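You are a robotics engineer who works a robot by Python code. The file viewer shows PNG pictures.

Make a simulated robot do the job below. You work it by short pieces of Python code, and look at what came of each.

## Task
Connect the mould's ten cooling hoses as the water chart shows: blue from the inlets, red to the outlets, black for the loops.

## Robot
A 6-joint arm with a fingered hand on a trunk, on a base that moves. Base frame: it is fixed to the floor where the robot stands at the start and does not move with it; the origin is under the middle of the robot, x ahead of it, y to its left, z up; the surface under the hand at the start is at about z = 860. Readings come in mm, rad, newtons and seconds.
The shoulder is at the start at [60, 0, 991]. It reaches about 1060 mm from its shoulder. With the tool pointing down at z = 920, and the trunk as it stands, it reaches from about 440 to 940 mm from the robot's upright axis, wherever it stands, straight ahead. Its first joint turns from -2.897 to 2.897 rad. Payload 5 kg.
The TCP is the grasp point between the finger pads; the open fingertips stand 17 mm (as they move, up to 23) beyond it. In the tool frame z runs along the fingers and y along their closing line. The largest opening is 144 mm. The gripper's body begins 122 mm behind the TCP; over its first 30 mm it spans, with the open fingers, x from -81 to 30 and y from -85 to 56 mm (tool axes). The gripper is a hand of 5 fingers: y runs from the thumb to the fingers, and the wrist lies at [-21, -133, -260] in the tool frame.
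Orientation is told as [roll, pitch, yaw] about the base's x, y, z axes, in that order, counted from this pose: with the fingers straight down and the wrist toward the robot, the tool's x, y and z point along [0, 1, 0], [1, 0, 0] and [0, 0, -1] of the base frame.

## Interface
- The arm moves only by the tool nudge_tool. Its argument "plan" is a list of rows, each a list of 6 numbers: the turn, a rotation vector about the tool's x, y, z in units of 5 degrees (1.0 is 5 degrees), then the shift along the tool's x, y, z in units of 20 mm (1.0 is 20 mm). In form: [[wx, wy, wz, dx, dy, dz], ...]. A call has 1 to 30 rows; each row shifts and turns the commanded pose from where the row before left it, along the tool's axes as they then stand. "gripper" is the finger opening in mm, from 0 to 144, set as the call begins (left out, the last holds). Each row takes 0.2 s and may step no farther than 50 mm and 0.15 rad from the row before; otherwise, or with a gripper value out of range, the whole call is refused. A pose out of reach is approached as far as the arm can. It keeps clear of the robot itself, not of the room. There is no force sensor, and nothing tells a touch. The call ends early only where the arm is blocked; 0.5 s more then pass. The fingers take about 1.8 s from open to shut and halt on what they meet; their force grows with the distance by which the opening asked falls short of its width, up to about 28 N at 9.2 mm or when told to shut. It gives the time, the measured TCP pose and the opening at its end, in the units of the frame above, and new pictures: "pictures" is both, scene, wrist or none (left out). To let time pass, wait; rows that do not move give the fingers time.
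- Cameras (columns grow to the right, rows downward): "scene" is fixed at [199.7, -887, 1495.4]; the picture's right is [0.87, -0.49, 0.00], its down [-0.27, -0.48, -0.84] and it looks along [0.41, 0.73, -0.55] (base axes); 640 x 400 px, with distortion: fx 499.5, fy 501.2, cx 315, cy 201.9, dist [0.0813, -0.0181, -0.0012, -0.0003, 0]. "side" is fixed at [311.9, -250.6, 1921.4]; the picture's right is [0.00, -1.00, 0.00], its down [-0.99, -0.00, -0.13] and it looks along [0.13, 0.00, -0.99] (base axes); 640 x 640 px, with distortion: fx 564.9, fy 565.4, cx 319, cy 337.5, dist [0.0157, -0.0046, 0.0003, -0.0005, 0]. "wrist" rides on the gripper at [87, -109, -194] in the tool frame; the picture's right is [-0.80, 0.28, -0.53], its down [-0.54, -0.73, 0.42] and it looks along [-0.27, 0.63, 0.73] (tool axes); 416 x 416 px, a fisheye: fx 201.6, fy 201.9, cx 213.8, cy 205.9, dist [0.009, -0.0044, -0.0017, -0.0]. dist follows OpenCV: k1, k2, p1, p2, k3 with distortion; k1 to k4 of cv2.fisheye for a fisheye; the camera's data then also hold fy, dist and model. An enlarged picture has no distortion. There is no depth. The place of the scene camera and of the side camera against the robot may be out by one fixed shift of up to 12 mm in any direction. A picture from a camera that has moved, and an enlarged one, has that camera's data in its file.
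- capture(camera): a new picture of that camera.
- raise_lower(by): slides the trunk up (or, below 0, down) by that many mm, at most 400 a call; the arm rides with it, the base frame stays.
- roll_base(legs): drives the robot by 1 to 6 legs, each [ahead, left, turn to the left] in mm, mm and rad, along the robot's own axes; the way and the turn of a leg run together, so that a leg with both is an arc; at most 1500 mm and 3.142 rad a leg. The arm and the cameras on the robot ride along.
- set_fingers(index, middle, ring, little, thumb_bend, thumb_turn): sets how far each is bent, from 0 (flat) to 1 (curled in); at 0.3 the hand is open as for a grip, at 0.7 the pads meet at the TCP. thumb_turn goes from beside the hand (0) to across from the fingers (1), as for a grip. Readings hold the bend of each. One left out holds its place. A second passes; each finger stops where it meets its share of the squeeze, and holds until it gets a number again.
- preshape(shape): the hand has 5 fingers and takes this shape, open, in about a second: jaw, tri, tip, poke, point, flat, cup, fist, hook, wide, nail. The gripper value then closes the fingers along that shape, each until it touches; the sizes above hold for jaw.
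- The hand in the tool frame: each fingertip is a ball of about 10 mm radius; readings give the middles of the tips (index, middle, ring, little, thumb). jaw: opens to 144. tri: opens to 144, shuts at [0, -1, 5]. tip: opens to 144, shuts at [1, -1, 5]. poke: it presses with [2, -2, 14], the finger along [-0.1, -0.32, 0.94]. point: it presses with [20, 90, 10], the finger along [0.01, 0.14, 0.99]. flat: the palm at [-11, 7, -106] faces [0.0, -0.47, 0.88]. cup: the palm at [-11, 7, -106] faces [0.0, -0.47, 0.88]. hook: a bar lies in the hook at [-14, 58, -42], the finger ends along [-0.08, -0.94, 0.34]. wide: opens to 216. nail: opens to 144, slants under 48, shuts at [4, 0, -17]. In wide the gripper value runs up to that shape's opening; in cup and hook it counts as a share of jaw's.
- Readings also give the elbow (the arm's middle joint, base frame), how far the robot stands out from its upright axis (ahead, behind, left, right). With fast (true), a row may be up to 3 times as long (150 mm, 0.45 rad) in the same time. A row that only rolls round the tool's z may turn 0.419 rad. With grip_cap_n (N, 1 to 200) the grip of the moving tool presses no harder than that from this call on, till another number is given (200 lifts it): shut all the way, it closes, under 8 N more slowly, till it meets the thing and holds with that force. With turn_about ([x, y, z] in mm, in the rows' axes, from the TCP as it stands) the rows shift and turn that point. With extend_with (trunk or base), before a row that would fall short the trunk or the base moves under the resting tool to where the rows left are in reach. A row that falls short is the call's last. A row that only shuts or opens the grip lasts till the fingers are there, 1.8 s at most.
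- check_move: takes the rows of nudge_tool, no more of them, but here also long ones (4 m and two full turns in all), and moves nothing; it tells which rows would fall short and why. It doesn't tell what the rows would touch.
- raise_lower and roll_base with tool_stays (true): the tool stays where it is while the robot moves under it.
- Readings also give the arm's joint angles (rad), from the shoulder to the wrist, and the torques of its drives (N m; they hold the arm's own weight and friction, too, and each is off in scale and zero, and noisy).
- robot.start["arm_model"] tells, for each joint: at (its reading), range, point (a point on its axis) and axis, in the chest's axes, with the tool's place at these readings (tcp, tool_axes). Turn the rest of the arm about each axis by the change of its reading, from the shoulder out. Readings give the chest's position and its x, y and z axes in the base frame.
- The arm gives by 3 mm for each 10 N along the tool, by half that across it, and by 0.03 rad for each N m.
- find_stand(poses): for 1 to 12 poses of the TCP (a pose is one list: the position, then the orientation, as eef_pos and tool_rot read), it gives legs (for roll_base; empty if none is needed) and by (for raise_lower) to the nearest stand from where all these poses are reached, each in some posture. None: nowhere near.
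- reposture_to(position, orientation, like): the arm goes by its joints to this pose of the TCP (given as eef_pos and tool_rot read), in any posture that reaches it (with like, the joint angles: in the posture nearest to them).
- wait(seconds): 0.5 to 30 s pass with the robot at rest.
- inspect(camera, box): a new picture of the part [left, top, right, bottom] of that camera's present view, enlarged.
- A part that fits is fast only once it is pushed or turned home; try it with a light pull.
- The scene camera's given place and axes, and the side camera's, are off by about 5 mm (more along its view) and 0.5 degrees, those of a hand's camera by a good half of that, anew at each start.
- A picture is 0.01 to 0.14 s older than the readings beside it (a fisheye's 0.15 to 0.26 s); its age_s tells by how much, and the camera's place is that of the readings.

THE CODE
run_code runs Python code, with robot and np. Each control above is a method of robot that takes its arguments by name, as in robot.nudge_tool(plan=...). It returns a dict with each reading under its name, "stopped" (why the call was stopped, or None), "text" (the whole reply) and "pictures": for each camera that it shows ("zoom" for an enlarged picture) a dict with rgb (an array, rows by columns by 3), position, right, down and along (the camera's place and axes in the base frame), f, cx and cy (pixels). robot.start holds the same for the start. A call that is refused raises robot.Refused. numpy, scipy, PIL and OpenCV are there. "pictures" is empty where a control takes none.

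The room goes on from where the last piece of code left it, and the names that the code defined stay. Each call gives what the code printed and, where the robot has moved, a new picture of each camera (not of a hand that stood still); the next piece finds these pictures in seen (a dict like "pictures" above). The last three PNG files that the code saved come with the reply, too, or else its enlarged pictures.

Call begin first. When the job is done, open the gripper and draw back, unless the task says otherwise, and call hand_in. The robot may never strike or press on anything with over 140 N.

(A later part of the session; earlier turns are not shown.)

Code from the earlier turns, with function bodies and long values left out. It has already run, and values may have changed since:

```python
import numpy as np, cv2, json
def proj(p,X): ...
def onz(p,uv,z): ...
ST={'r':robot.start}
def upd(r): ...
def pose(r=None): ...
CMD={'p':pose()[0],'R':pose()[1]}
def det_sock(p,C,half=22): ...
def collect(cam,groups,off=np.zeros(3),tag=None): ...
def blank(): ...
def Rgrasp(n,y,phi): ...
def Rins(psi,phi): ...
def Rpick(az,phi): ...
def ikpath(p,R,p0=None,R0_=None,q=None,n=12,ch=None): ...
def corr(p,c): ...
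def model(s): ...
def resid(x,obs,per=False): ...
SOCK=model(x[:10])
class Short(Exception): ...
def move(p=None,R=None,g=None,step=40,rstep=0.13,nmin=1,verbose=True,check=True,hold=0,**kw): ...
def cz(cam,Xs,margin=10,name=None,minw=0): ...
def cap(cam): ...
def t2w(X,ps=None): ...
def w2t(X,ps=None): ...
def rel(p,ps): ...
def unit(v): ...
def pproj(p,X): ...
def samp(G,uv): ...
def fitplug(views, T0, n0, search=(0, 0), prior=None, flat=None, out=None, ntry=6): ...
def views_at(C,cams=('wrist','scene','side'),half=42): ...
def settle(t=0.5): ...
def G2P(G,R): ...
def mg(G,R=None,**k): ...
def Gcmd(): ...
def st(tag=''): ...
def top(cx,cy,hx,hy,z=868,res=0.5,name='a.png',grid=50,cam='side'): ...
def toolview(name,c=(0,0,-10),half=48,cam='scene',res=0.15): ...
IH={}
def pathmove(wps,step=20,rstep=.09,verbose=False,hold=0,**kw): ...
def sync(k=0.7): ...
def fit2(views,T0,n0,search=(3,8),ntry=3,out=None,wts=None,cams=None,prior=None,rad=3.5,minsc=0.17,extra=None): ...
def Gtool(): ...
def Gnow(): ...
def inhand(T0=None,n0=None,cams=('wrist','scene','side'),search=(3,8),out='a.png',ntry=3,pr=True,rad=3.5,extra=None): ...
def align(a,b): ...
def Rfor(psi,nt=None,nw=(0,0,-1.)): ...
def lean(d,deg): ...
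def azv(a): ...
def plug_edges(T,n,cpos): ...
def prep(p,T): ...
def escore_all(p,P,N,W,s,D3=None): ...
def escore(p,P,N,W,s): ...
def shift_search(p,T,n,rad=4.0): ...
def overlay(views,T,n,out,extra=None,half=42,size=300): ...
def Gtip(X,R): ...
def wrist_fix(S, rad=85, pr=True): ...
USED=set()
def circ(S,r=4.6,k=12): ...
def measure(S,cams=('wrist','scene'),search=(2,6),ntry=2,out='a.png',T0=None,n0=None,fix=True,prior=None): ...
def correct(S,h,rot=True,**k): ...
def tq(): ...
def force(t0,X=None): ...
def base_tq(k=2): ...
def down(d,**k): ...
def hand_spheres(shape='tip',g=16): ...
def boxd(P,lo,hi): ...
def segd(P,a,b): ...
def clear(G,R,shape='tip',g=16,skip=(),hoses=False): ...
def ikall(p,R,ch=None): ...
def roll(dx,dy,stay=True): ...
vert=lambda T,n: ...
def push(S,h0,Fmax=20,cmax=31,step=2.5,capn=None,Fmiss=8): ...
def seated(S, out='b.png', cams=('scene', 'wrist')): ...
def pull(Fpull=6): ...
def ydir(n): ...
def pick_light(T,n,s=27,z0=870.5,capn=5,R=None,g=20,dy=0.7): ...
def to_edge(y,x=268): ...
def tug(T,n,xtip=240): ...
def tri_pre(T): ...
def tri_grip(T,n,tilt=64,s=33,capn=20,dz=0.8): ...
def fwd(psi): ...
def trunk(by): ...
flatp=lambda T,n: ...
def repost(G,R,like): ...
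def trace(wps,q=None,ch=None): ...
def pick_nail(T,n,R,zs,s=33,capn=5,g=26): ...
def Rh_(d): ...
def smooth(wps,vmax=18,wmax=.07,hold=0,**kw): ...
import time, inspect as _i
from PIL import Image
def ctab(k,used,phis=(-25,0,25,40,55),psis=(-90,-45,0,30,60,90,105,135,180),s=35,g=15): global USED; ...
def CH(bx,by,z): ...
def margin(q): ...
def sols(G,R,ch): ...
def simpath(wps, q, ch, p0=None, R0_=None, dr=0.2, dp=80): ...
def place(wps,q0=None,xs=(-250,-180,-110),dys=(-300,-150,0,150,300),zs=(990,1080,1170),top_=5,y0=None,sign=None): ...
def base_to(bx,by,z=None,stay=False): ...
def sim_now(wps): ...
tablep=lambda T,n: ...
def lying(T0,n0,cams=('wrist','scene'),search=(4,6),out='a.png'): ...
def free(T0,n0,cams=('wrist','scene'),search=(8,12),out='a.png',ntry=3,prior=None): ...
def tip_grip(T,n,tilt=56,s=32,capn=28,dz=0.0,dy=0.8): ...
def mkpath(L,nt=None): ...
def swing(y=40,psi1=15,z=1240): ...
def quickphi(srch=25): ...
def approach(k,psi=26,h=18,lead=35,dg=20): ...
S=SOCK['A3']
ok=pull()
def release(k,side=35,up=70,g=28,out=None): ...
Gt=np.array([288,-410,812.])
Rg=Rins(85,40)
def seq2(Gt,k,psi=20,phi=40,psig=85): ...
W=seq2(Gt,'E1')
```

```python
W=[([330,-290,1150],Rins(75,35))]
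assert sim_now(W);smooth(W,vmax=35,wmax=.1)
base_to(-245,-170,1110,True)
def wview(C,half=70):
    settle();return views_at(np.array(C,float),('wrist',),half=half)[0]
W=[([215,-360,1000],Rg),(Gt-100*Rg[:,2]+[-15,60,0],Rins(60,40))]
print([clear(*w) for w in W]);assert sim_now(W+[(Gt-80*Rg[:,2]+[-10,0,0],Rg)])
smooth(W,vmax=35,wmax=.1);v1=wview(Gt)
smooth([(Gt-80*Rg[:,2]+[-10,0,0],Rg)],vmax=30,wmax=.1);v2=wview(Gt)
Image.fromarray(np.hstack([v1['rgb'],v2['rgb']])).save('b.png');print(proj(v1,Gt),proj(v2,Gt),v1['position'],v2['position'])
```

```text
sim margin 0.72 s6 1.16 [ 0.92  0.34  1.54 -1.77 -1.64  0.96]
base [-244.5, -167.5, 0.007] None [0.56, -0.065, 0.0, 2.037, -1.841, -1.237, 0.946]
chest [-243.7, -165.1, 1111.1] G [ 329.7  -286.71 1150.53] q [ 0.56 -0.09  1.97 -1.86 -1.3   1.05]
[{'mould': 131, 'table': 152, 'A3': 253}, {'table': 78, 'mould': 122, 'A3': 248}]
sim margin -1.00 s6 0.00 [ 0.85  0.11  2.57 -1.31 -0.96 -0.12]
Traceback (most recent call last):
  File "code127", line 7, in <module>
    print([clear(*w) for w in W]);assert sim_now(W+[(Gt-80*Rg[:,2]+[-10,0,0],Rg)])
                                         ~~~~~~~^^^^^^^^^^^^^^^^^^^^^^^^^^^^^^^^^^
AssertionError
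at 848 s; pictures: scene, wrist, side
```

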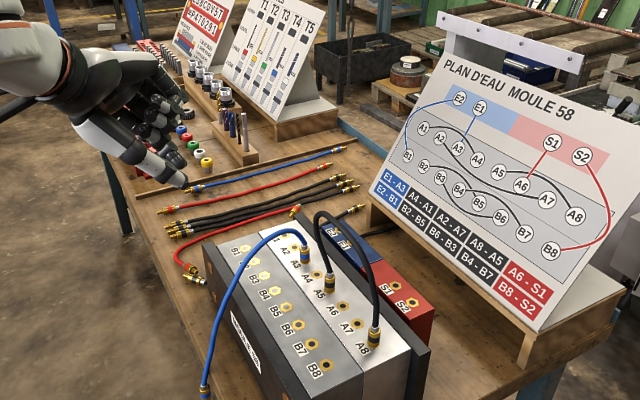

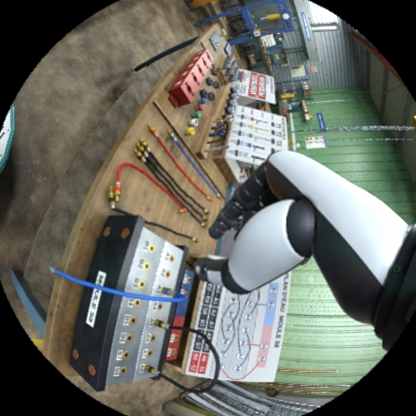

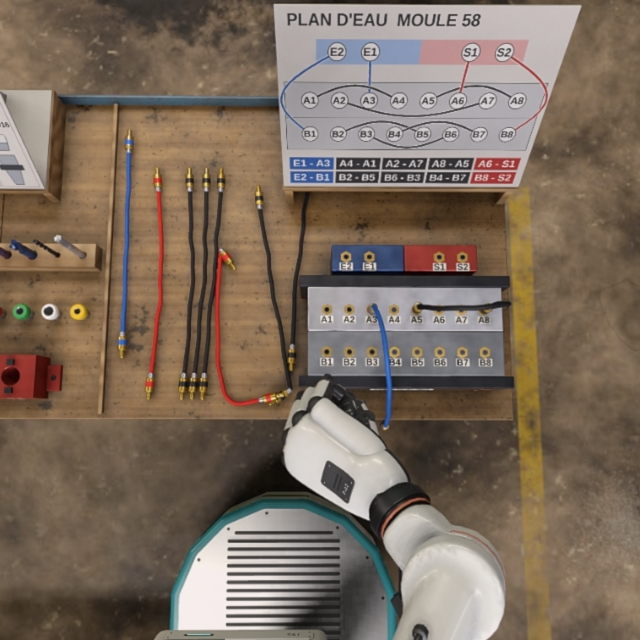

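```python
p=cap('side');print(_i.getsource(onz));X=onz(p,[386,427],810);print(X)
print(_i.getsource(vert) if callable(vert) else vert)
vertp=lambda T,n:3*(n[0]**2+n[1]**2)
T,n=free([X[0],X[1],780],[0,0,-1],cams=('wrist','side','scene'),search=(14,4),ntry=5,prior=vertp)
```

```text
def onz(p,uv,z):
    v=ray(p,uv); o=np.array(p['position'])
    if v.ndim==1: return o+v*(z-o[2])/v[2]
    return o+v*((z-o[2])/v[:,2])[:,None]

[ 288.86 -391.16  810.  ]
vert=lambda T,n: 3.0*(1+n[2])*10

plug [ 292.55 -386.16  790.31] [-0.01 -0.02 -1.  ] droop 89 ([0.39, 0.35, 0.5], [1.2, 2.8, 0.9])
at 848 s; pictures: a.png
```

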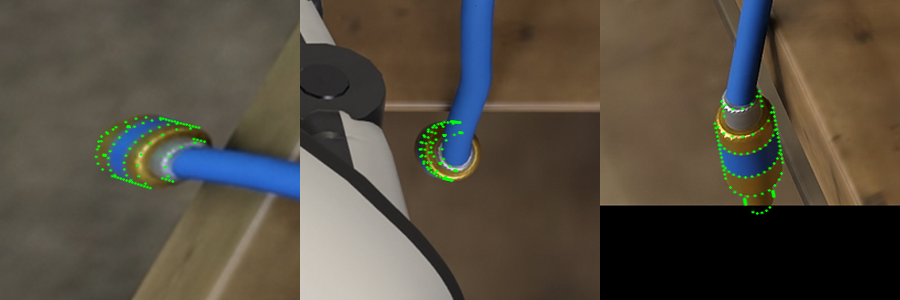

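```python
Gt=np.array([290,-389,820.])
W=[([225,-370,1000],Rg),(Gt-70*Rg[:,2]+[-10,45,0],Rins(70,40)),(Gt-60*Rg[:,2]+[-5,-10,0],Rins(100,40)),(Gt,Rg)]
r=place(W,xs=(-255,),dys=(200,280,350,420),zs=(1050,1110,1175),y0=-389)
base_to(*r[0][1:4],True)
assert sim_now(W)
smooth(W[:2],vmax=35,wmax=.1);v1=wview(Gt-[0,0,8],50)
smooth(W[2:3],vmax=30,wmax=.1);v2=wview(Gt-[0,0,8],50)
T,n,sc=fit2([v1,v2],[290,-389,787],[0,0,-1],search=(8,4),ntry=4,out='a.png',prior=vertp,wts=[1,1]);print(T,n,sc,v1['position'],v2['position'])
```

```text
0.67 base(-255,31,1175) m0.67 s6 1.21 [ 1.11  0.61  1.64 -1.77 -1.65  0.4 ] [ 1.03  1.05  1.37 -1.77 -1.46  0.22]
  0.65 base(-255,31,1050) m0.65 s6 1.34 [ 1.11  0.45  1.55 -1.7  -1.87  0.69] [ 1.03  0.81  1.44 -1.76 -1.58  0.41]
  0.65 base(-255,31,1110) m0.65 s6 1.27 [ 1.11  0.52  1.6  -1.74 -1.76  0.55] [ 1.03  0.92  1.42 -1.77 -1.52  0.31]
  0.47 base(-255,-39,1175) m0.47 s6 1.13 [ 1.05  0.47  1.87 -1.77 -1.53  0.31] [ 0.97  0.93  1.62 -1.73 -1.33  0.08]
  0.45 base(-255,-39,1050) m0.45 s6 1.24 [ 1.05  0.29  1.78 -1.72 -1.75  0.62] [ 0.97  0.68  1.69 -1.75 -1.45  0.29]
base [-252.1, 32.8, -0.007] None [0.857, 0.33, 0.0, 1.62, -1.784, -1.543, 0.895]
chest [-252.6, 31.4, 1172.8] G [ 329.89 -286.59 1150.63] q [ 0.86  0.33  1.62 -1.78 -1.54  0.89]
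sim margin 0.66 s6 1.21 [ 1.04  1.04  1.38 -1.77 -1.46  0.22]
[ 290.17 -385.81  790.34] [ 0. -0. -1.] ([0.57, 0.55], [0.1, 0.1]) [  16.46 -379.49  966.89] [  75.89 -538.36  957.34]
at 861 s; pictures: scene, wrist, side, a.png
```

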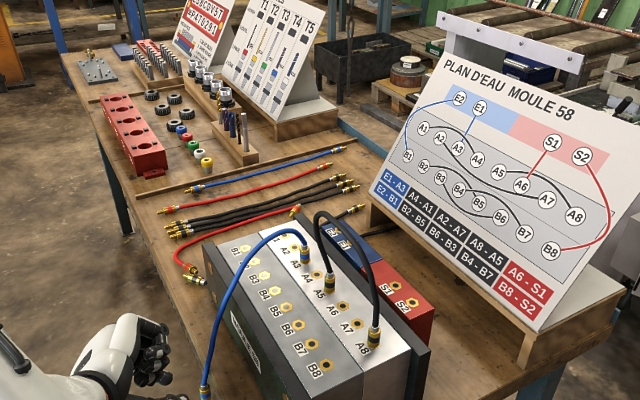

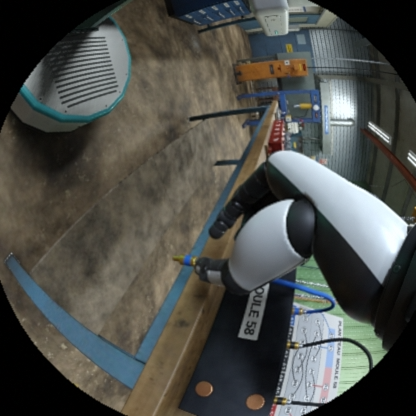

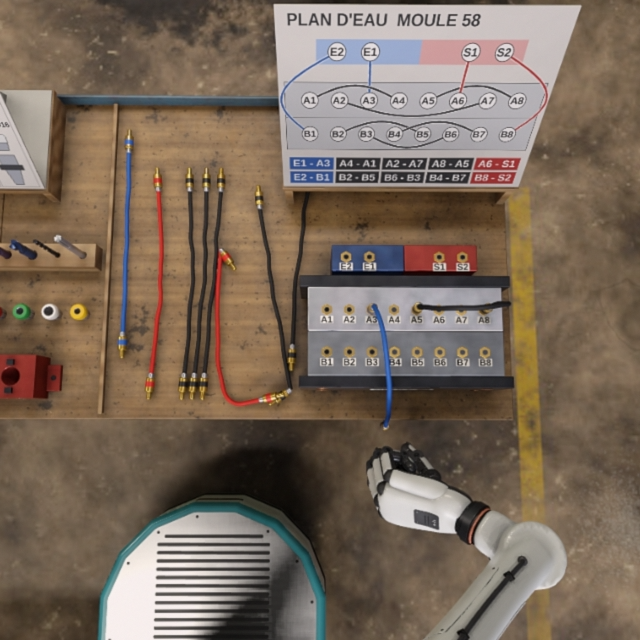

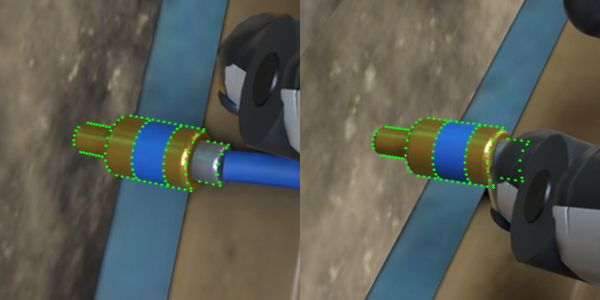

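```python
def hang_grip(T,psi=90,phi=42,s=33,capn=22,dm=0.0):
    R=Rins(psi,phi);m=unit(np.cross(R[:,1],[0,0,-1.]));G=T+[0,0,s]+R[:,1]*0.8+m*dm
    print('clear',clear(G,R,'tip',28))
    pathmove([(G+m*35+[0,0,12],R)],step=20,gripper=28,hold=1);sync(.6);mg(G+m*16+[0,0,3],R,verbose=False,step=10,hold=1)
    e=(G+m*16+[0,0,3])-Gnow();mg(G+e,verbose=False,step=5,hold=1);e2=G-Gnow();print('err',e,e2)
    if np.linalg.norm(e2)>1: mg(Gcmd()+e2*.9,verbose=False,hold=1)
    IH['T']=w2t(T);IH['n']=np.array([0,0,-1.])@pose()[1]
    move(g=0,verbose=False,hold=2,grip_cap_n=6);w=ST['r']['grip_width'];move(g=0,verbose=False,hold=3,grip_cap_n=capn);settle()
    f=ST['r']['fingertips'];print('w',w,ST['r']['grip_width'],f[0],f[4])
    return inhand(search=(2,8),ntry=2,cams=('wrist',),extra=None)
hang_grip(T);
```

```text
clear {'table': 1, 'mould': 56, 'A3': 188}
err [-0.9  -1.58  0.44] [ 0.62  1.57 -0.39]
w 13.1 11.7 [1.0, 14.5, 5.6] [1.4, -16.8, 2.9]
tip [ 295.14 -383.36  786.23] n [-0.02 -0.04 -1.  ] ([0.51], [0]) | tool T [20.67  0.42 34.8 ] n [ 0.69 -0.05  0.72] phi 43.5 s 35.4 off [-4.91  3.28  4.89] w 11.7
at 868 s; pictures: scene, wrist, side, a.png
```

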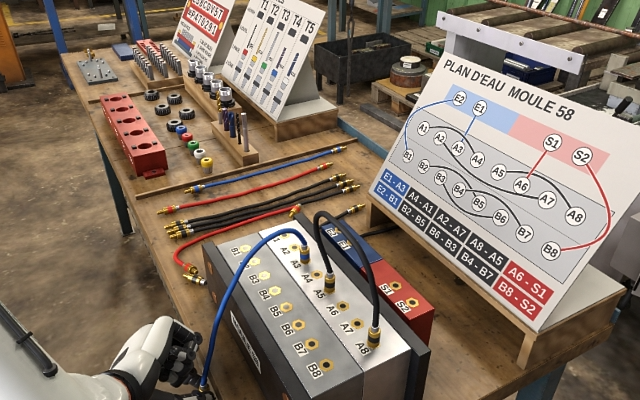

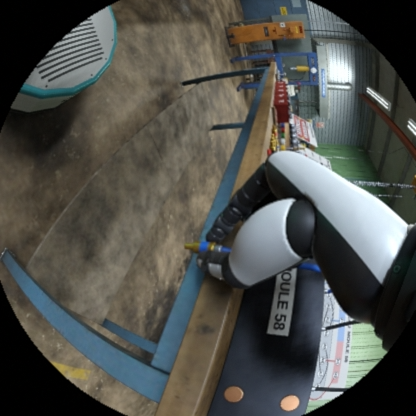

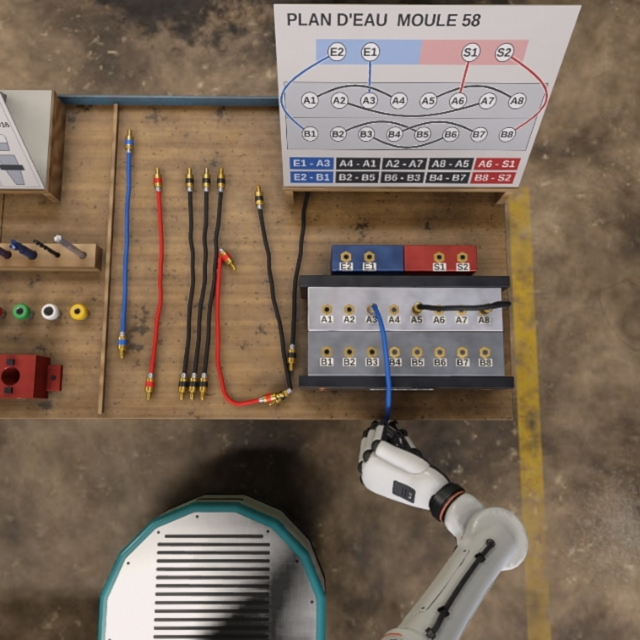

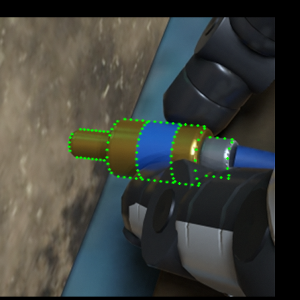

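```python
IH['T']=np.array([33*np.sin(np.radians(42)),-.8,5+33*np.cos(np.radians(42))])
W=[(Gcmd()+[-18,0,10],None),([275,-380,930],None),([300,-350,1040],Rins(75,42))]
assert sim_now(W);smooth(W,vmax=25,wmax=.08);settle();inhand(search=(3,8),ntry=3,cams=('wrist','scene'));print(ST['r']['joint angles'])
```

```text
sim margin 0.85 s6 1.44 [ 1.    0.5   1.71 -1.7  -1.44  0.46]
tip [ 303.65 -349.26 1005.03] n [ 0.04 -0.03 -1.  ] ([0.52, 0.28], [0.0, 0.1]) | tool T [20.86  0.63 33.33] n [ 0.64 -0.02  0.77] phi 40.1 s 34.6 off [-3.22  2.66  2.79] w 11.2
[0.998, 0.503, 0.0, 1.707, -1.688, -1.45, 0.456]
at 871 s; pictures: scene, wrist, side, a.png
```

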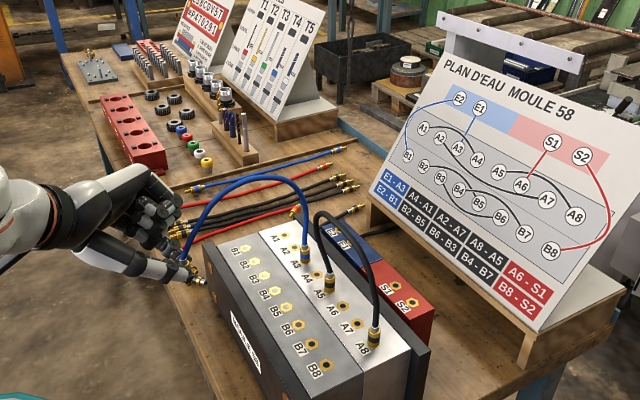

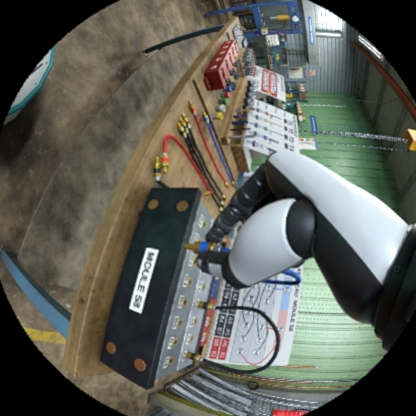

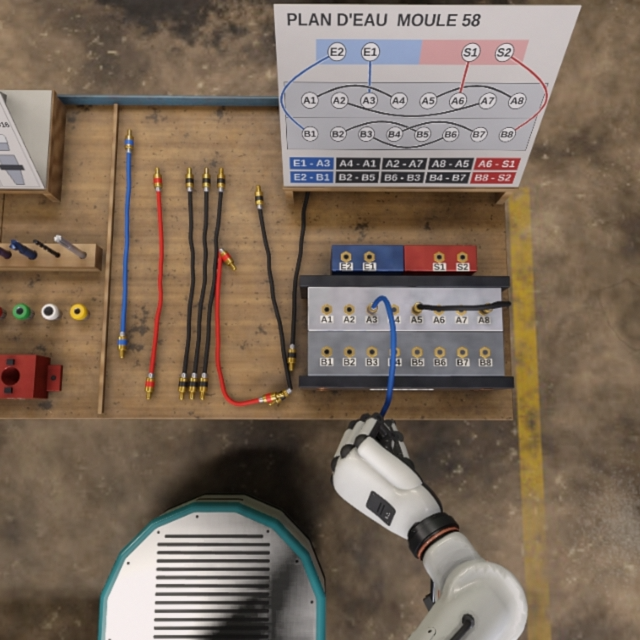

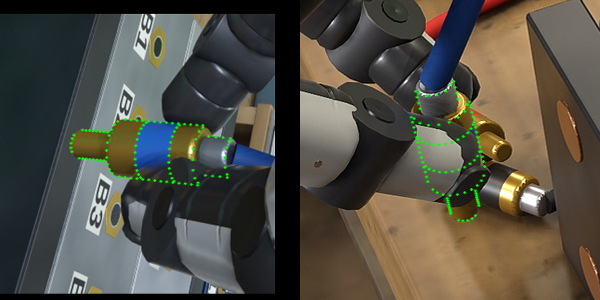

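```python
S=SOCK['E1'];Ri=Rfor(32)
W=[(Gcmd(),CMD['R']),([400,-235,1090],Rfor(55)),([540,-250,1100],Ri),(Gtip(S+[0,30,70],Ri),Ri),(Gtip(S+[0,0,16],Ri),Ri),(Gtip(S+[0,0,-16],Ri),Ri)]
print([clear(*w) for w in W]);sim_now(W)
r=place(W,xs=(-200,-140,-80),dys=(0,80,160),zs=(1050,1110,1175),y0=30)
```

```text
[{'mould': 74, 'table': 167, 'A3': 170}, {'mould': 106, 'A3': 145, 'manifold': 185}, {'mould': 116, 'A3': 116, 'manifold': 121}, {'A3': 89, 'manifold': 92, 'mould': 93}, {'manifold': 38, 'mould': 40, 'A3': 49}, {'manifold': 6, 'mould': 13, 'A3': 29}]
sim margin 0.63 s6 0.31 [ 0.51  0.82  1.31 -1.86 -0.37  0.9 ]
  0.72 base(-140,190,1175) m0.76 s6 0.60 [ 1.28  0.76  1.29 -1.69 -1.81  0.61] [ 0.8   0.84  1.27 -1.77 -0.65  0.79]
  0.68 base(-140,190,1110) m0.68 s6 0.68 [ 1.28  0.69  1.23 -1.64 -1.92  0.76] [ 0.8   0.76  1.24 -1.91 -0.7   0.99]
  0.68 base(-80,190,1175) m0.68 s6 0.65 [ 1.37  0.72  1.36 -1.7  -1.87  0.56] [ 0.87  0.73  1.46 -1.65 -0.68  0.62]
  0.65 base(-200,190,1175) m0.65 s6 0.58 [ 1.19  0.82  1.18 -1.68 -1.77  0.67] [ 0.74  0.98  1.02 -1.94 -0.65  1.02]
  0.64 base(-140,190,1050) m0.64 s6 0.78 [ 1.28  0.65  1.15 -1.57 -2.04  0.91] [ 0.8   0.71  1.18 -2.02 -0.78  1.17]
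at 871 s; pictures: none, as the robot has not moved
```

```python
base_to(-150,150,None,True)
W=W[1:5];assert sim_now(W);smooth(W,vmax=22,wmax=.06);settle();sync();measure(S,search=(3,8),ntry=3);st()
```

```text
base [-151.8, 150.1, 0.005] None [1.244, 0.66, 0.0, 1.445, -1.705, -1.738, 0.55]
chest [-152.7, 148.8, 1172.0] G [ 297.83 -350.18 1038.97] q [ 1.24  0.66  1.45 -1.71 -1.74  0.55]
sim margin 0.68 s6 0.53 [ 0.75  0.74  1.35 -1.81 -0.6   0.85]
wrist fix 2 [-0.55 -0.95  0.11] res [0.05 0.06]
tip-socket [-0.24 -2.16 18.9 ] n [-0.03 -0.07 -1.  ] tilt 4.2 ([0.46, 0.47], [0.2, 0.2]) | tool T [18.97 -2.71 33.02] n [ 0.61 -0.08  0.79] w 10.7
 G [ 579.93 -343.18 1023.44] cmd [ 580.3  -344.   1023.72] w 10.7 f [ 1.2 15.   5.6] [  1.3 -16.    4.2] tq [  2.47 -32.71 -17.1    1.41   0.91  -0.3 ]
at 883 s; pictures: scene, wrist, side, a.png
```

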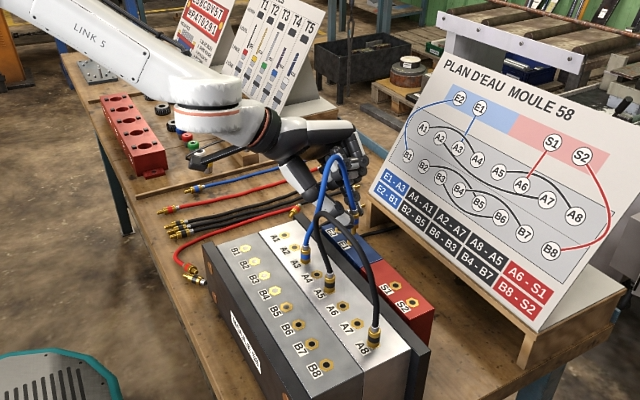

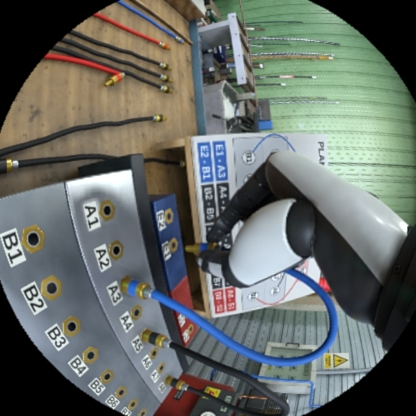

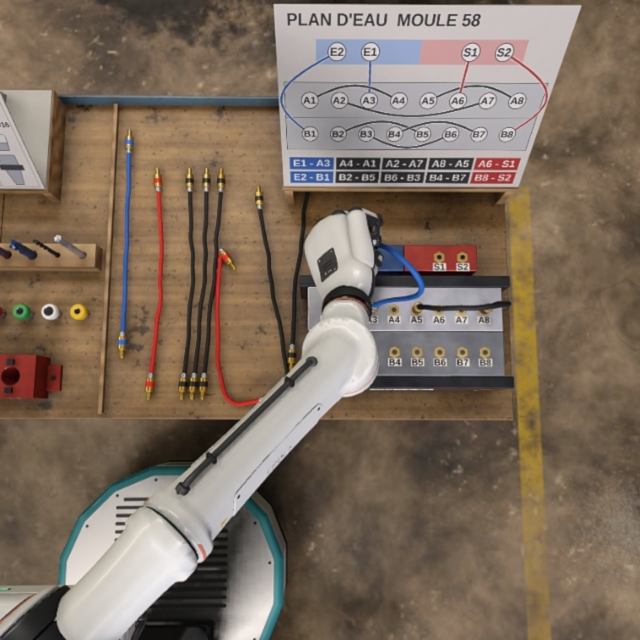

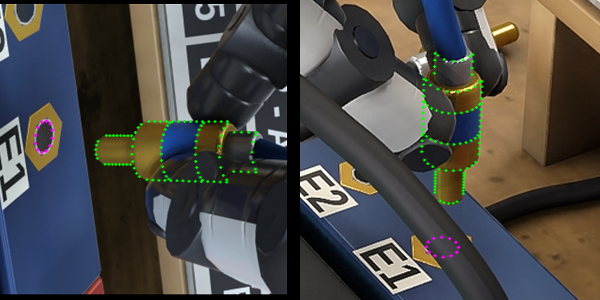

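```python
def align_(k,cams=('wrist','scene'),hs=(8,3)):
    S=SOCK[k]
    for h in hs:
        correct(S,h,step=5,rstep=.04);settle();T,n=measure(S,cams=cams,search=(2,6))
        if min(IH['sc'])<.27: print('poor fit');return False
    e=T-S;return np.hypot(e[0],e[1])<1.6 and -n[2]>np.cos(np.radians(4))
def home(k,capn=26):
    S=SOCK[k];correct(S,2,rot=False);push(S,2,capn=capn)
    ok=pull();print('latched',ok);settle();return ok
if align_('E1'): ok=home('E1');seated(SOCK['E1'])
```

```text
wrist fix 2 [0.36 0.53 0.49] res [0.07 0.05]
tip-socket [-0.46 -2.34  7.63] n [-0.02 -0.03 -1.  ] tilt 2.0 ([0.45, 0.36], [0.0, 0.0]) | tool T [16.9  -1.95 34.29] n [ 0.6  -0.11  0.79] w 10.4
wrist fix 2 [-0.77 -0.96  0.34] res [0.06 0.08]
tip-socket [-0.32 -1.59  3.23] n [-0.01 -0.02 -1.  ] tilt 1.2 ([0.45, 0.33], [0.0, 0.0]) | tool T [17.7  -5.01 34.54] n [ 0.59 -0.13  0.8 ] w 7.7
at 889 s; pictures: scene, wrist, side, a.png
```

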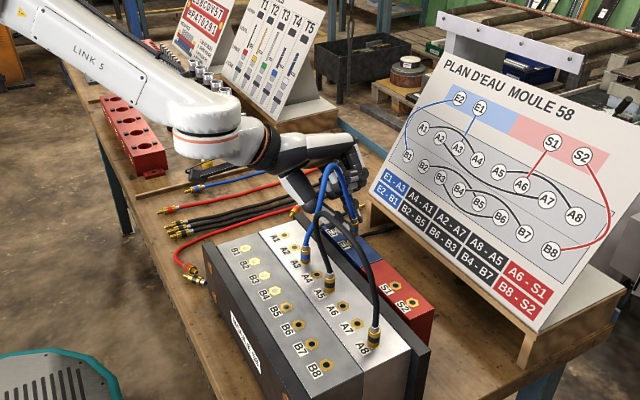

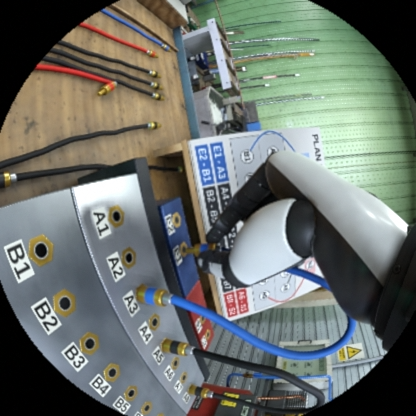

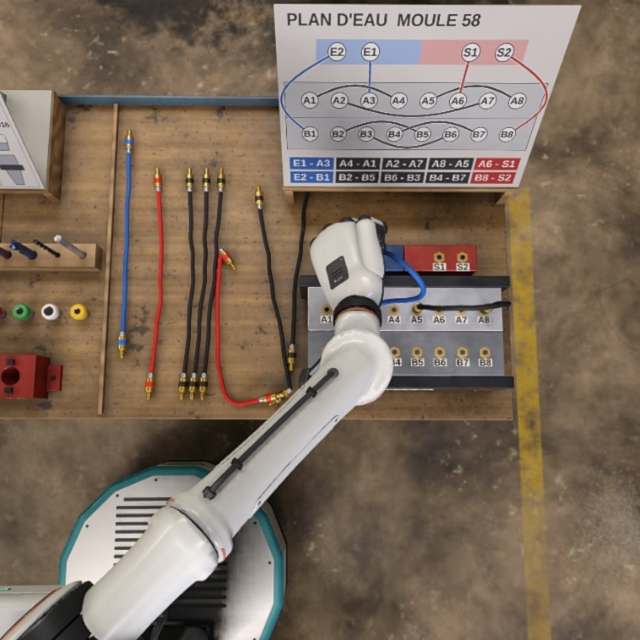

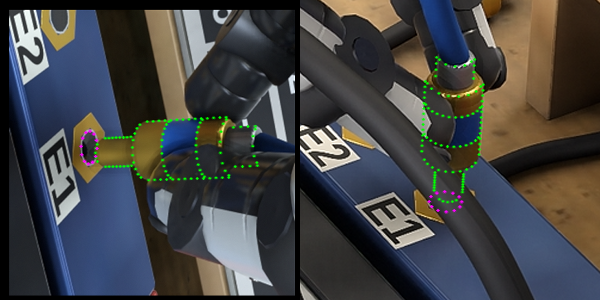

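```python
correct(S,1.5,rot=False);t0=base_tq();z0=pose()[0][2]
for i in range(5):
    down(2.5);F=force(t0);a=z0-pose()[0][2]-1.5;print(round(a,1),F,ST['r']['grip_width'])
    if a>6.5 or F[2]>7:break
settle();measure(S,search=(2,6),T0=S+[0,0,-a],n0=[0,0,-1]);st()
```

```text
0.4 [-0.73 -0.28  0.42] 7.7
1.7 [-1.13  0.03  2.34] 7.7
2.6 [-0.17  0.05  3.35] 7.1
3.3 [-1.02  0.58  5.47] 7.1
7.9 [ 0.39 -0.61  4.25] 7.1
wrist fix 1 [ 0.33 -1.24  1.22] res [0.04]
tip-socket [-0.25  0.37 -7.47] n [-0.05 -0.03 -1.  ] tilt 3.5 ([0.33, 0.3], [0.3, 0.3]) | tool T [15.55 -5.47 32.73] n [ 0.59 -0.18  0.79] w 7.1
 G [ 580.19 -340.76  995.84] cmd [ 579.71 -341.18  994.16] w 7.1 f [ 1.4 14.3  5.9] [ -1.1 -14.7   4.3] tq [  2.6  -29.56 -14.62   1.23   0.37  -0.13]
at 893 s; pictures: scene, wrist, side, a.png
```

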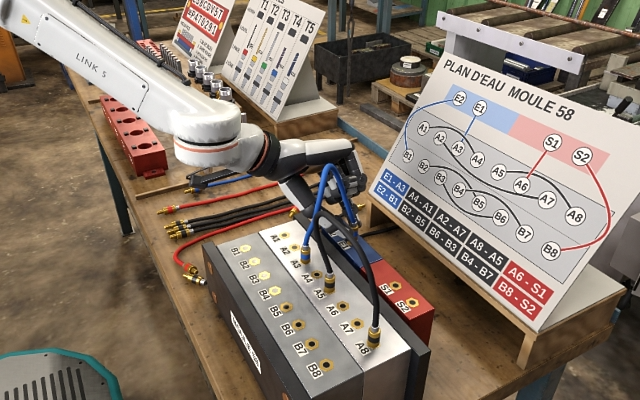

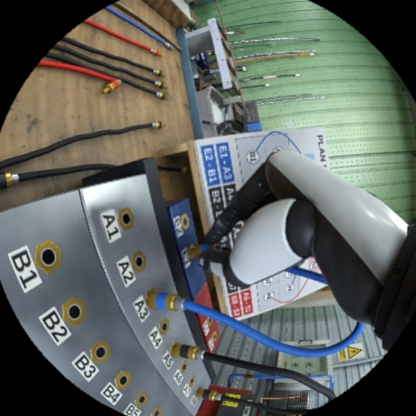

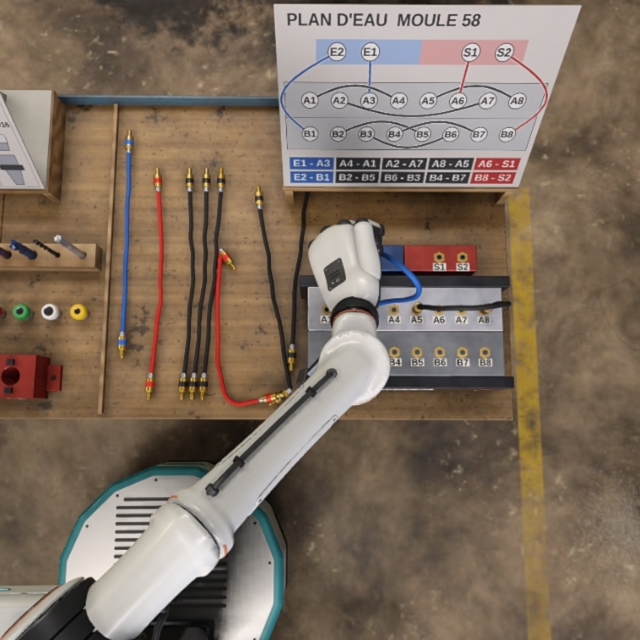

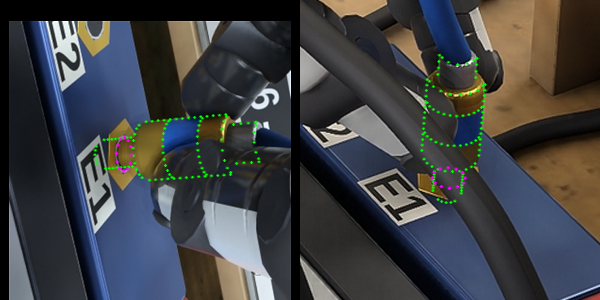

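```python
def regrip(k,depth,s=33,capn=26,g=23,R=None):
    S=SOCK[k];down(-1.5);move(g=g,verbose=False,hold=2,grip_cap_n=200);R=CMD['R'] if R is None else R
    G=S+[0,0,s-depth]+R[:,1]*.8;mg(Gcmd()+(G-Gnow()),R,verbose=False,step=4,hold=1);e=G-Gnow()
    if np.linalg.norm(e)>.8: mg(Gcmd()+e*.9,verbose=False,hold=1)
    print('regrip err',G-Gnow());t0=base_tq()
    move(g=0,verbose=False,hold=2,grip_cap_n=6);w=ST['r']['grip_width'];move(g=0,verbose=False,hold=2,grip_cap_n=capn);print('w',w,ST['r']['grip_width'],force(t0))
regrip('E1',7.5);push(S,-7.5);ok=pull();print(ok);settle();seated(S)
```

```text
regrip err [0.96 0.51 0.77]
w 9.1 7.3 [-0.08  0.48  0.38]
Traceback (most recent call last):
  File "code136", line 7, in <module>
    regrip('E1',7.5);push(S,-7.5);ok=pull();print(ok);settle();seated(S)
                     ~~~~^^^^^^^^
  File "code70", line 6, in push
    down(step);F=force(t0);c=zc0-CMD['p'][2]-h0;a=z0-pose()[0][2]-h0;log.append('%.1f/%.1f F(%.0f,%.0f,%.0f) w%.1f'%(c,a,*F,ST['r']['grip_width']))
    ~~~~^^^^^^
  File "code56", line 12, in down
    def down(d,**k): move(CMD['p']+[0,0,-d],verbose=False,hold=1,**k)
                     ~~~~^^^^^^^^^^^^^^^^^^^^^^^^^^^^^^^^^^^^^^^^^^^^
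  File "code14", line 21, in move
    CMD['p'],CMD['R']=pose(); raise Short('off '+r['text'])
                              ^^^^^^^^^^^^^^^^^^^^^^^^^^^^^
Short: off time_s: 905.5
eef_pos: [578.4, -341.3, 996.0]
tool_rot: [-0.655, -0.118, 0.551]
grip_width: 7.4
shape: tip
bend: [0.66, 1.0, 1.0, 1.0, 0.68, 1.0]
fingertips: [[0.0, 15.2, 6.1], [-12.0, -3.2, -83.3], [-35.9, -5.7, -93.1], [-53.3, -7.9, -99.7], [-2.9, -13.8, 4.0]]
joint angles: [0.784, 0.81, 0.0, 1.335, -1.625, -0.675, 0.759]
joint torques: [2.09, -18.46, 0.29, -8.38, 0.07, 0.91, -0.08]
elbow: [109.7, -47.5, 1388.7]
joints allow a turn about the tool's z of: [3.142, -1.047]
trunk travel left (down, up): [-582.0, 8.0]
robot x, y, heading: [-151.9, 150.0, 0.005]
stands out: [764.0, 319.0, 319.0, 527.0]
chest position: [-154.1, 150.4, 1172.0]
chest axes: [[1.0, 0.0064, 0.0004], [-0.0064, 1.0, -0.0002], [-0.0004, 0.0001, 1.0]]
at 906 s; pictures: scene, wrist, side
```

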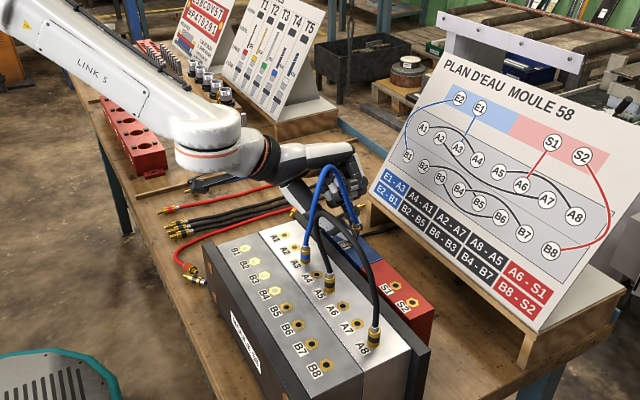

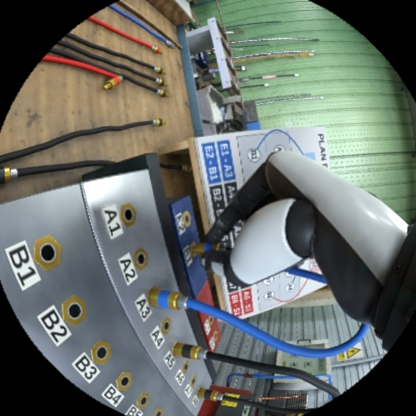

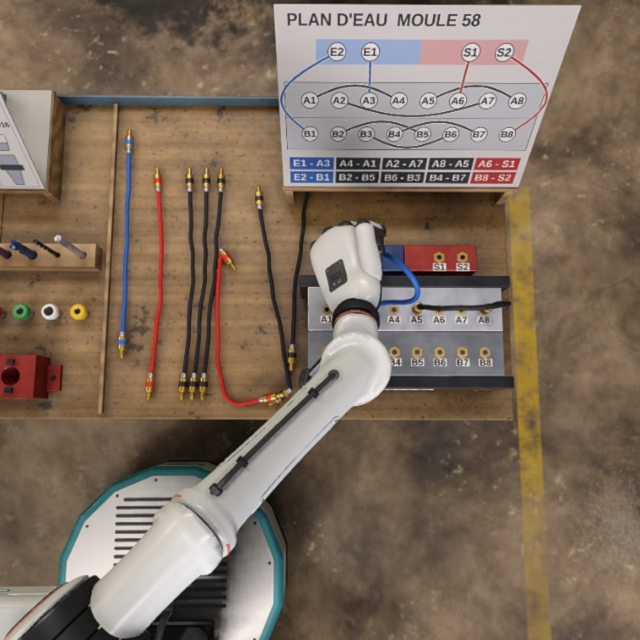

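```python
print(force(IH['t0']),IH['z0'],IH['zc0'],pose()[0]);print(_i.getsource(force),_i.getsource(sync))
seated(S);measure(S,search=(2,8),T0=S+[0,0,-11],n0=[0,0,-1]);st()
```

```text
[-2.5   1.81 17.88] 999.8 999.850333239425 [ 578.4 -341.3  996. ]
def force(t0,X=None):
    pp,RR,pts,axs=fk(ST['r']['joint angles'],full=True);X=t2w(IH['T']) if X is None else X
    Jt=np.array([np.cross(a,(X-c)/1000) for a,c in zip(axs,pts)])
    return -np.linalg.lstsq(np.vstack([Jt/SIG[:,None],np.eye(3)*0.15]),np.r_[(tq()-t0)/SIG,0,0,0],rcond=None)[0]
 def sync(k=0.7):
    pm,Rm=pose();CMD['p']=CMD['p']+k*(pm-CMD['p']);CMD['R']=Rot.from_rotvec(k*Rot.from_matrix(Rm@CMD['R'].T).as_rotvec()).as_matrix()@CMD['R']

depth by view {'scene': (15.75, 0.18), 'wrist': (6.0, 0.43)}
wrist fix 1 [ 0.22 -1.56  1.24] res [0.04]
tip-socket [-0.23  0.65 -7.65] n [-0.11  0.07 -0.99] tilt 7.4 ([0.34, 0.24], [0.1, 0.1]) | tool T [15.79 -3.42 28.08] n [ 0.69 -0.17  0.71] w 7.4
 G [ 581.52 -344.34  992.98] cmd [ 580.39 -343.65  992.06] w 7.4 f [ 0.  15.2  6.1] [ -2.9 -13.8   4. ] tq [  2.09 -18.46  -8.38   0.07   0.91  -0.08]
at 906 s; pictures: b.png, a.png
```

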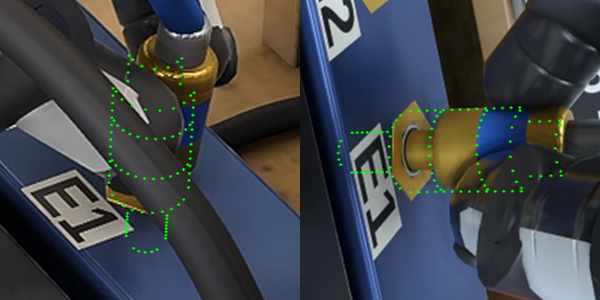

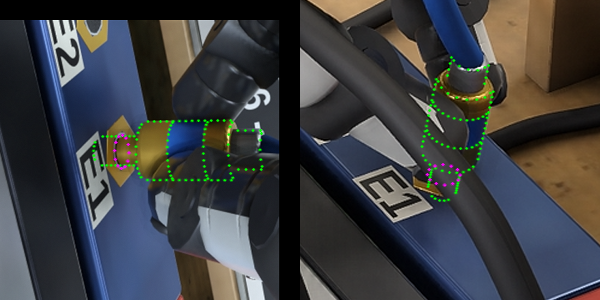

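```python
upd(robot.nudge_tool(plan=[list(map(float,np.r_[0,0,0,pose()[1].T@np.array([0,0,d_])/20])) for d_ in (5.5,5.0,0)]));settle();CMD['p'],CMD['R']=pose();print(force(IH['t0']),Gnow())
move(g=23,verbose=False,hold=3,grip_cap_n=200);settle()
T,n=measure(S,search=(2,8),T0=S+[0,0,-7.6],n0=IH['nw'],prior=lambda T,n:0.02*np.sum((T-(T[2]-S[2]+4)/n[2]*n-S)[:2]**2));st()
```

```text
[-4.04  3.33  5.54] [ 581.59 -344.15  993.86]
wrist fix 1 [-0.18 -1.14  0.25] res [0.02]
tip-socket [-0.79  0.58 -7.53] n [-0.13  0.03 -0.99] tilt 7.7 ([0.56, 0.34], [0.2, 0.2]) | tool T [16.98 -4.73 24.28] n [ 0.66 -0.2   0.72] w 24.1
 G [ 582.63 -345.77  989.74] cmd [ 581.05 -343.62  993.73] w 24.1 f [ 0.8 22.   6.3] [  0.  -22.9   3.7] tq [  2.71 -33.22 -16.75   1.64   0.46  -0.26]
at 909 s; pictures: scene, wrist, side, a.png
```

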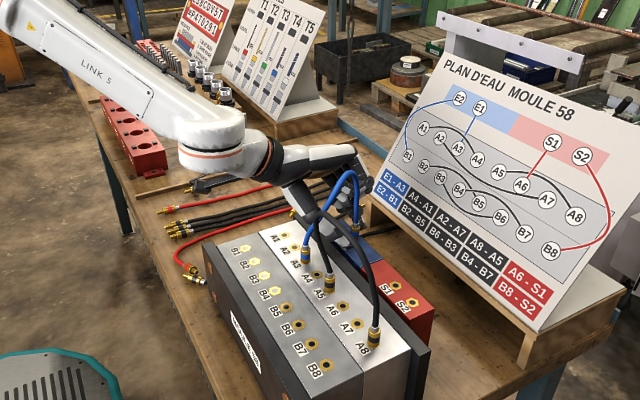

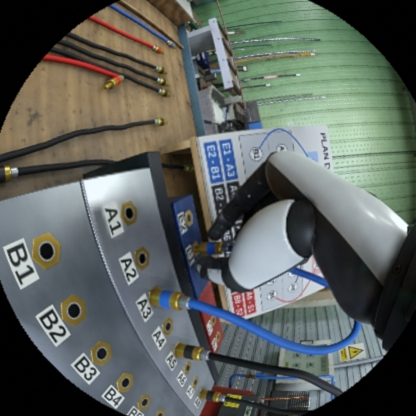

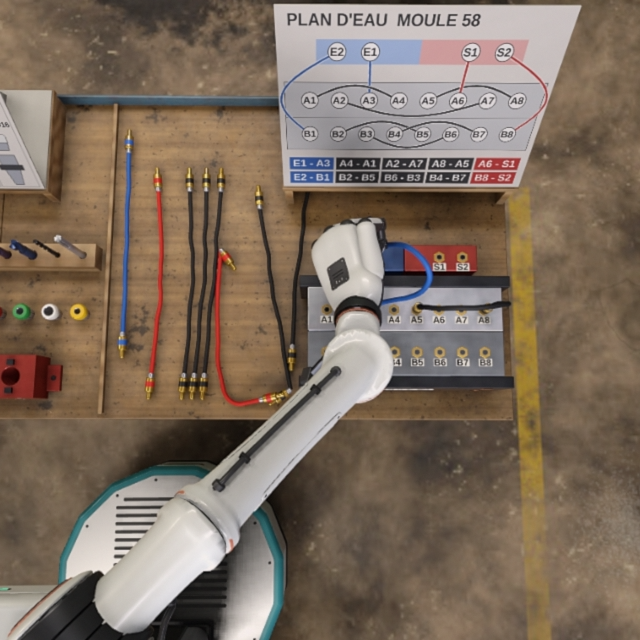

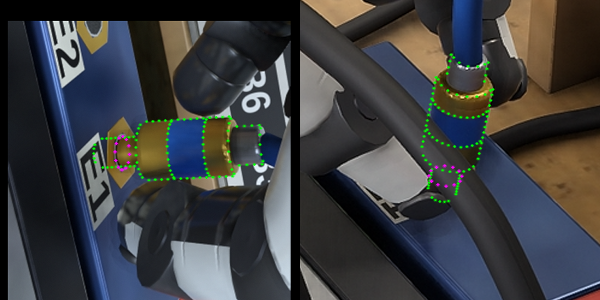

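```python
def goto(G,R=None,tol=.7,n=2,step=4):
    R=CMD['R'] if R is None else R
    mg(Gcmd()+(G-Gnow()),R,verbose=False,step=step,rstep=.04,hold=1)
    for _ in range(n):
        e=G-Gnow()
        if np.linalg.norm(e)<tol: break
        mg(Gcmd()+e*.8,verbose=False,hold=1)
    return G-Gnow()
def regrip2(k,s=33,capn=24,deep=1.0):
    S=SOCK[k];T,n=IH['Tw'],IH['nw'];CMD['p'],CMD['R']=pose();R=CMD['R'];m=unit(np.cross(R[:,1],n))
    print('err',goto(T-s*n+R[:,1]*.8-deep*m));IH['t0']=base_tq()
    move(g=0,verbose=False,hold=2,grip_cap_n=6);w=ST['r']['grip_width'];move(g=0,verbose=False,hold=2,grip_cap_n=capn);print('w',w,ST['r']['grip_width'],force(IH['t0']))
    piv=T-(S[2]-4-T[2])/-n[2]*n;dR=align(n,[0,0,-1]);sh=np.r_[(S-piv)[:2]*0,0]
    move(piv+dR@(CMD['p']-piv),dR@CMD['R'],verbose=False,step=2,rstep=.03,hold=1);settle();print(force(IH['t0']))
    return measure(S,search=(2,6),T0=np.r_[S[:2],T[2]],n0=[0,0,-1],prior=lambda T,n:0.02*np.sum((T-(T[2]-S[2]+4)/n[2]*n-S)[:2]**2))
regrip2('E1');st()
```

```text
err [ 0.21 -0.41 -0.59]
w 9.2 9.0 [ 1.46 -0.63  0.25]
[ 2.79 -2.14 -0.68]
wrist fix 1 [-0.15 -1.68  0.77] res [0.04]
tip-socket [ 0.2   0.02 -7.32] n [-0.03 -0.08 -1.  ] tilt 4.9 ([0.4, 0.28], [0.2, 0.2]) | tool T [22.26 -9.29 29.68] n [ 0.61 -0.27  0.74] w 9.2
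 G [ 581.29 -342.8   995.88] cmd [ 583.29 -345.33  998.59] w 9.2 f [ 6.9 13.7  6. ] [ -0.2 -16.7   4.8] tq [  3.69 -31.52 -15.76   1.39  -0.11  -0.21]
at 916 s; pictures: scene, wrist, side, a.png
```

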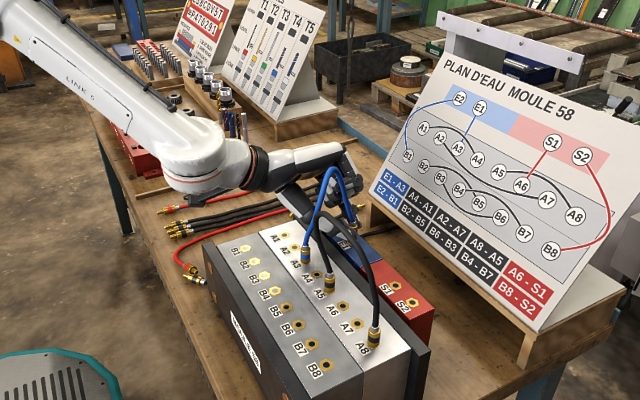

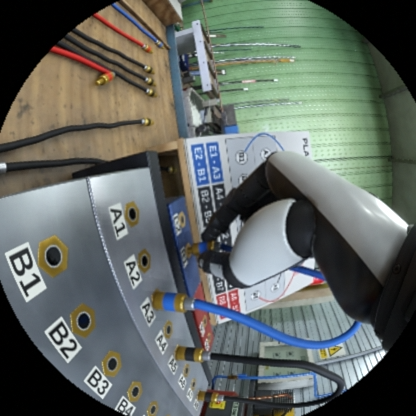

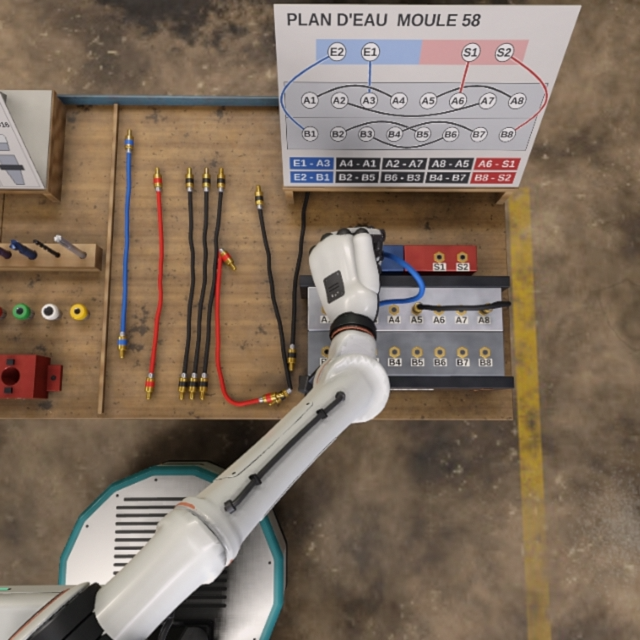

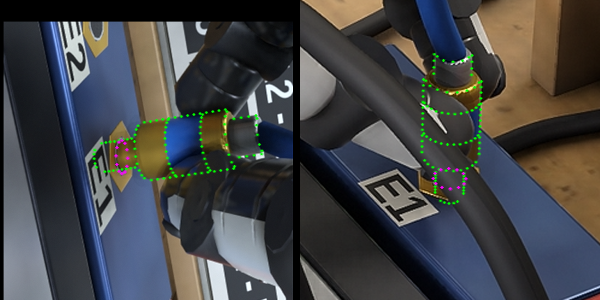

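```python
inhole=lambda S:(lambda T,n:0.02*np.sum((T-(T[2]-S[2]+4)/n[2]*n-S)[:2]**2))
def regrip3(k,psi,phi,s=33,capn=24,deep=1.0,depth=7.5):
    S=SOCK[k];move(g=25,verbose=False,hold=3,grip_cap_n=200);settle();CMD['p'],CMD['R']=pose();R=Rins(psi,phi);m=unit(np.cross(R[:,1],[0,0,-1.]))
    G0=S+[0,0,s-depth];goto(G0+R[:,1]*.8,R,n=0);settle()
    T,n=measure(S,search=(2,8),T0=S+[0,0,-depth],n0=[0,0,-1],prior=inhole(S),out='b.png')
    C=T-s*n;dm=(C-S)@m;G=S+R[:,1]*(.8+.4*(C-S)@R[:,1])+m*(dm-deep);G[2]=C[2];print('dm',dm,'err',goto(G));IH['t0']=base_tq()
    move(g=0,verbose=False,hold=2,grip_cap_n=6);w=ST['r']['grip_width'];move(g=0,verbose=False,hold=2,grip_cap_n=capn);print('w',w,ST['r']['grip_width'],force(IH['t0']))
    mg(Gcmd()-m*dm-R[:,1]*(.4*(C-S)@R[:,1]),verbose=False,step=2,hold=1);settle();print(force(IH['t0']))
    return measure(S,search=(2,6),T0=np.r_[S[:2],T[2]],n0=[0,0,-1],prior=inhole(S))
regrip3('E1',32,40);st()
```

```text
wrist fix 1 [-0.41 -1.61  0.2 ] res [0.03]
tip-socket [-0.15  0.17 -6.89] n [-0.11  0.02 -0.99] tilt 6.2 ([0.61, 0.33], [0.2, 0.2]) | tool T [22.11 -1.8  30.91] n [ 0.69 -0.09  0.72] w 27.4
dm -2.1261396675766773 err [ 0.05 -0.63 -0.05]
w 12.6 9.9 [ 1.62 -0.05 -0.9 ]
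[ 2.36 -0.29  0.57]
wrist fix 1 [ 0.27 -0.48  0.69] res [0.02]
tip-socket [ 0.08  0.35 -7.34] n [-0.03  0.01 -1.  ] tilt 1.9 ([0.44, 0.23], [0.1, 0.1]) | tool T [22.94 -3.   30.53] n [ 0.66 -0.03  0.75] w 9.3
 G [ 581.48 -345.54  998.45] cmd [ 584.05 -346.75  995.77] w 9.3 f [ 1.3 12.3  5.3] [  0.3 -17.8   3.6] tq [  2.72 -31.54 -15.25   1.     0.75  -0.13]
at 927 s; pictures: scene, wrist, side, b.png, a.png
```

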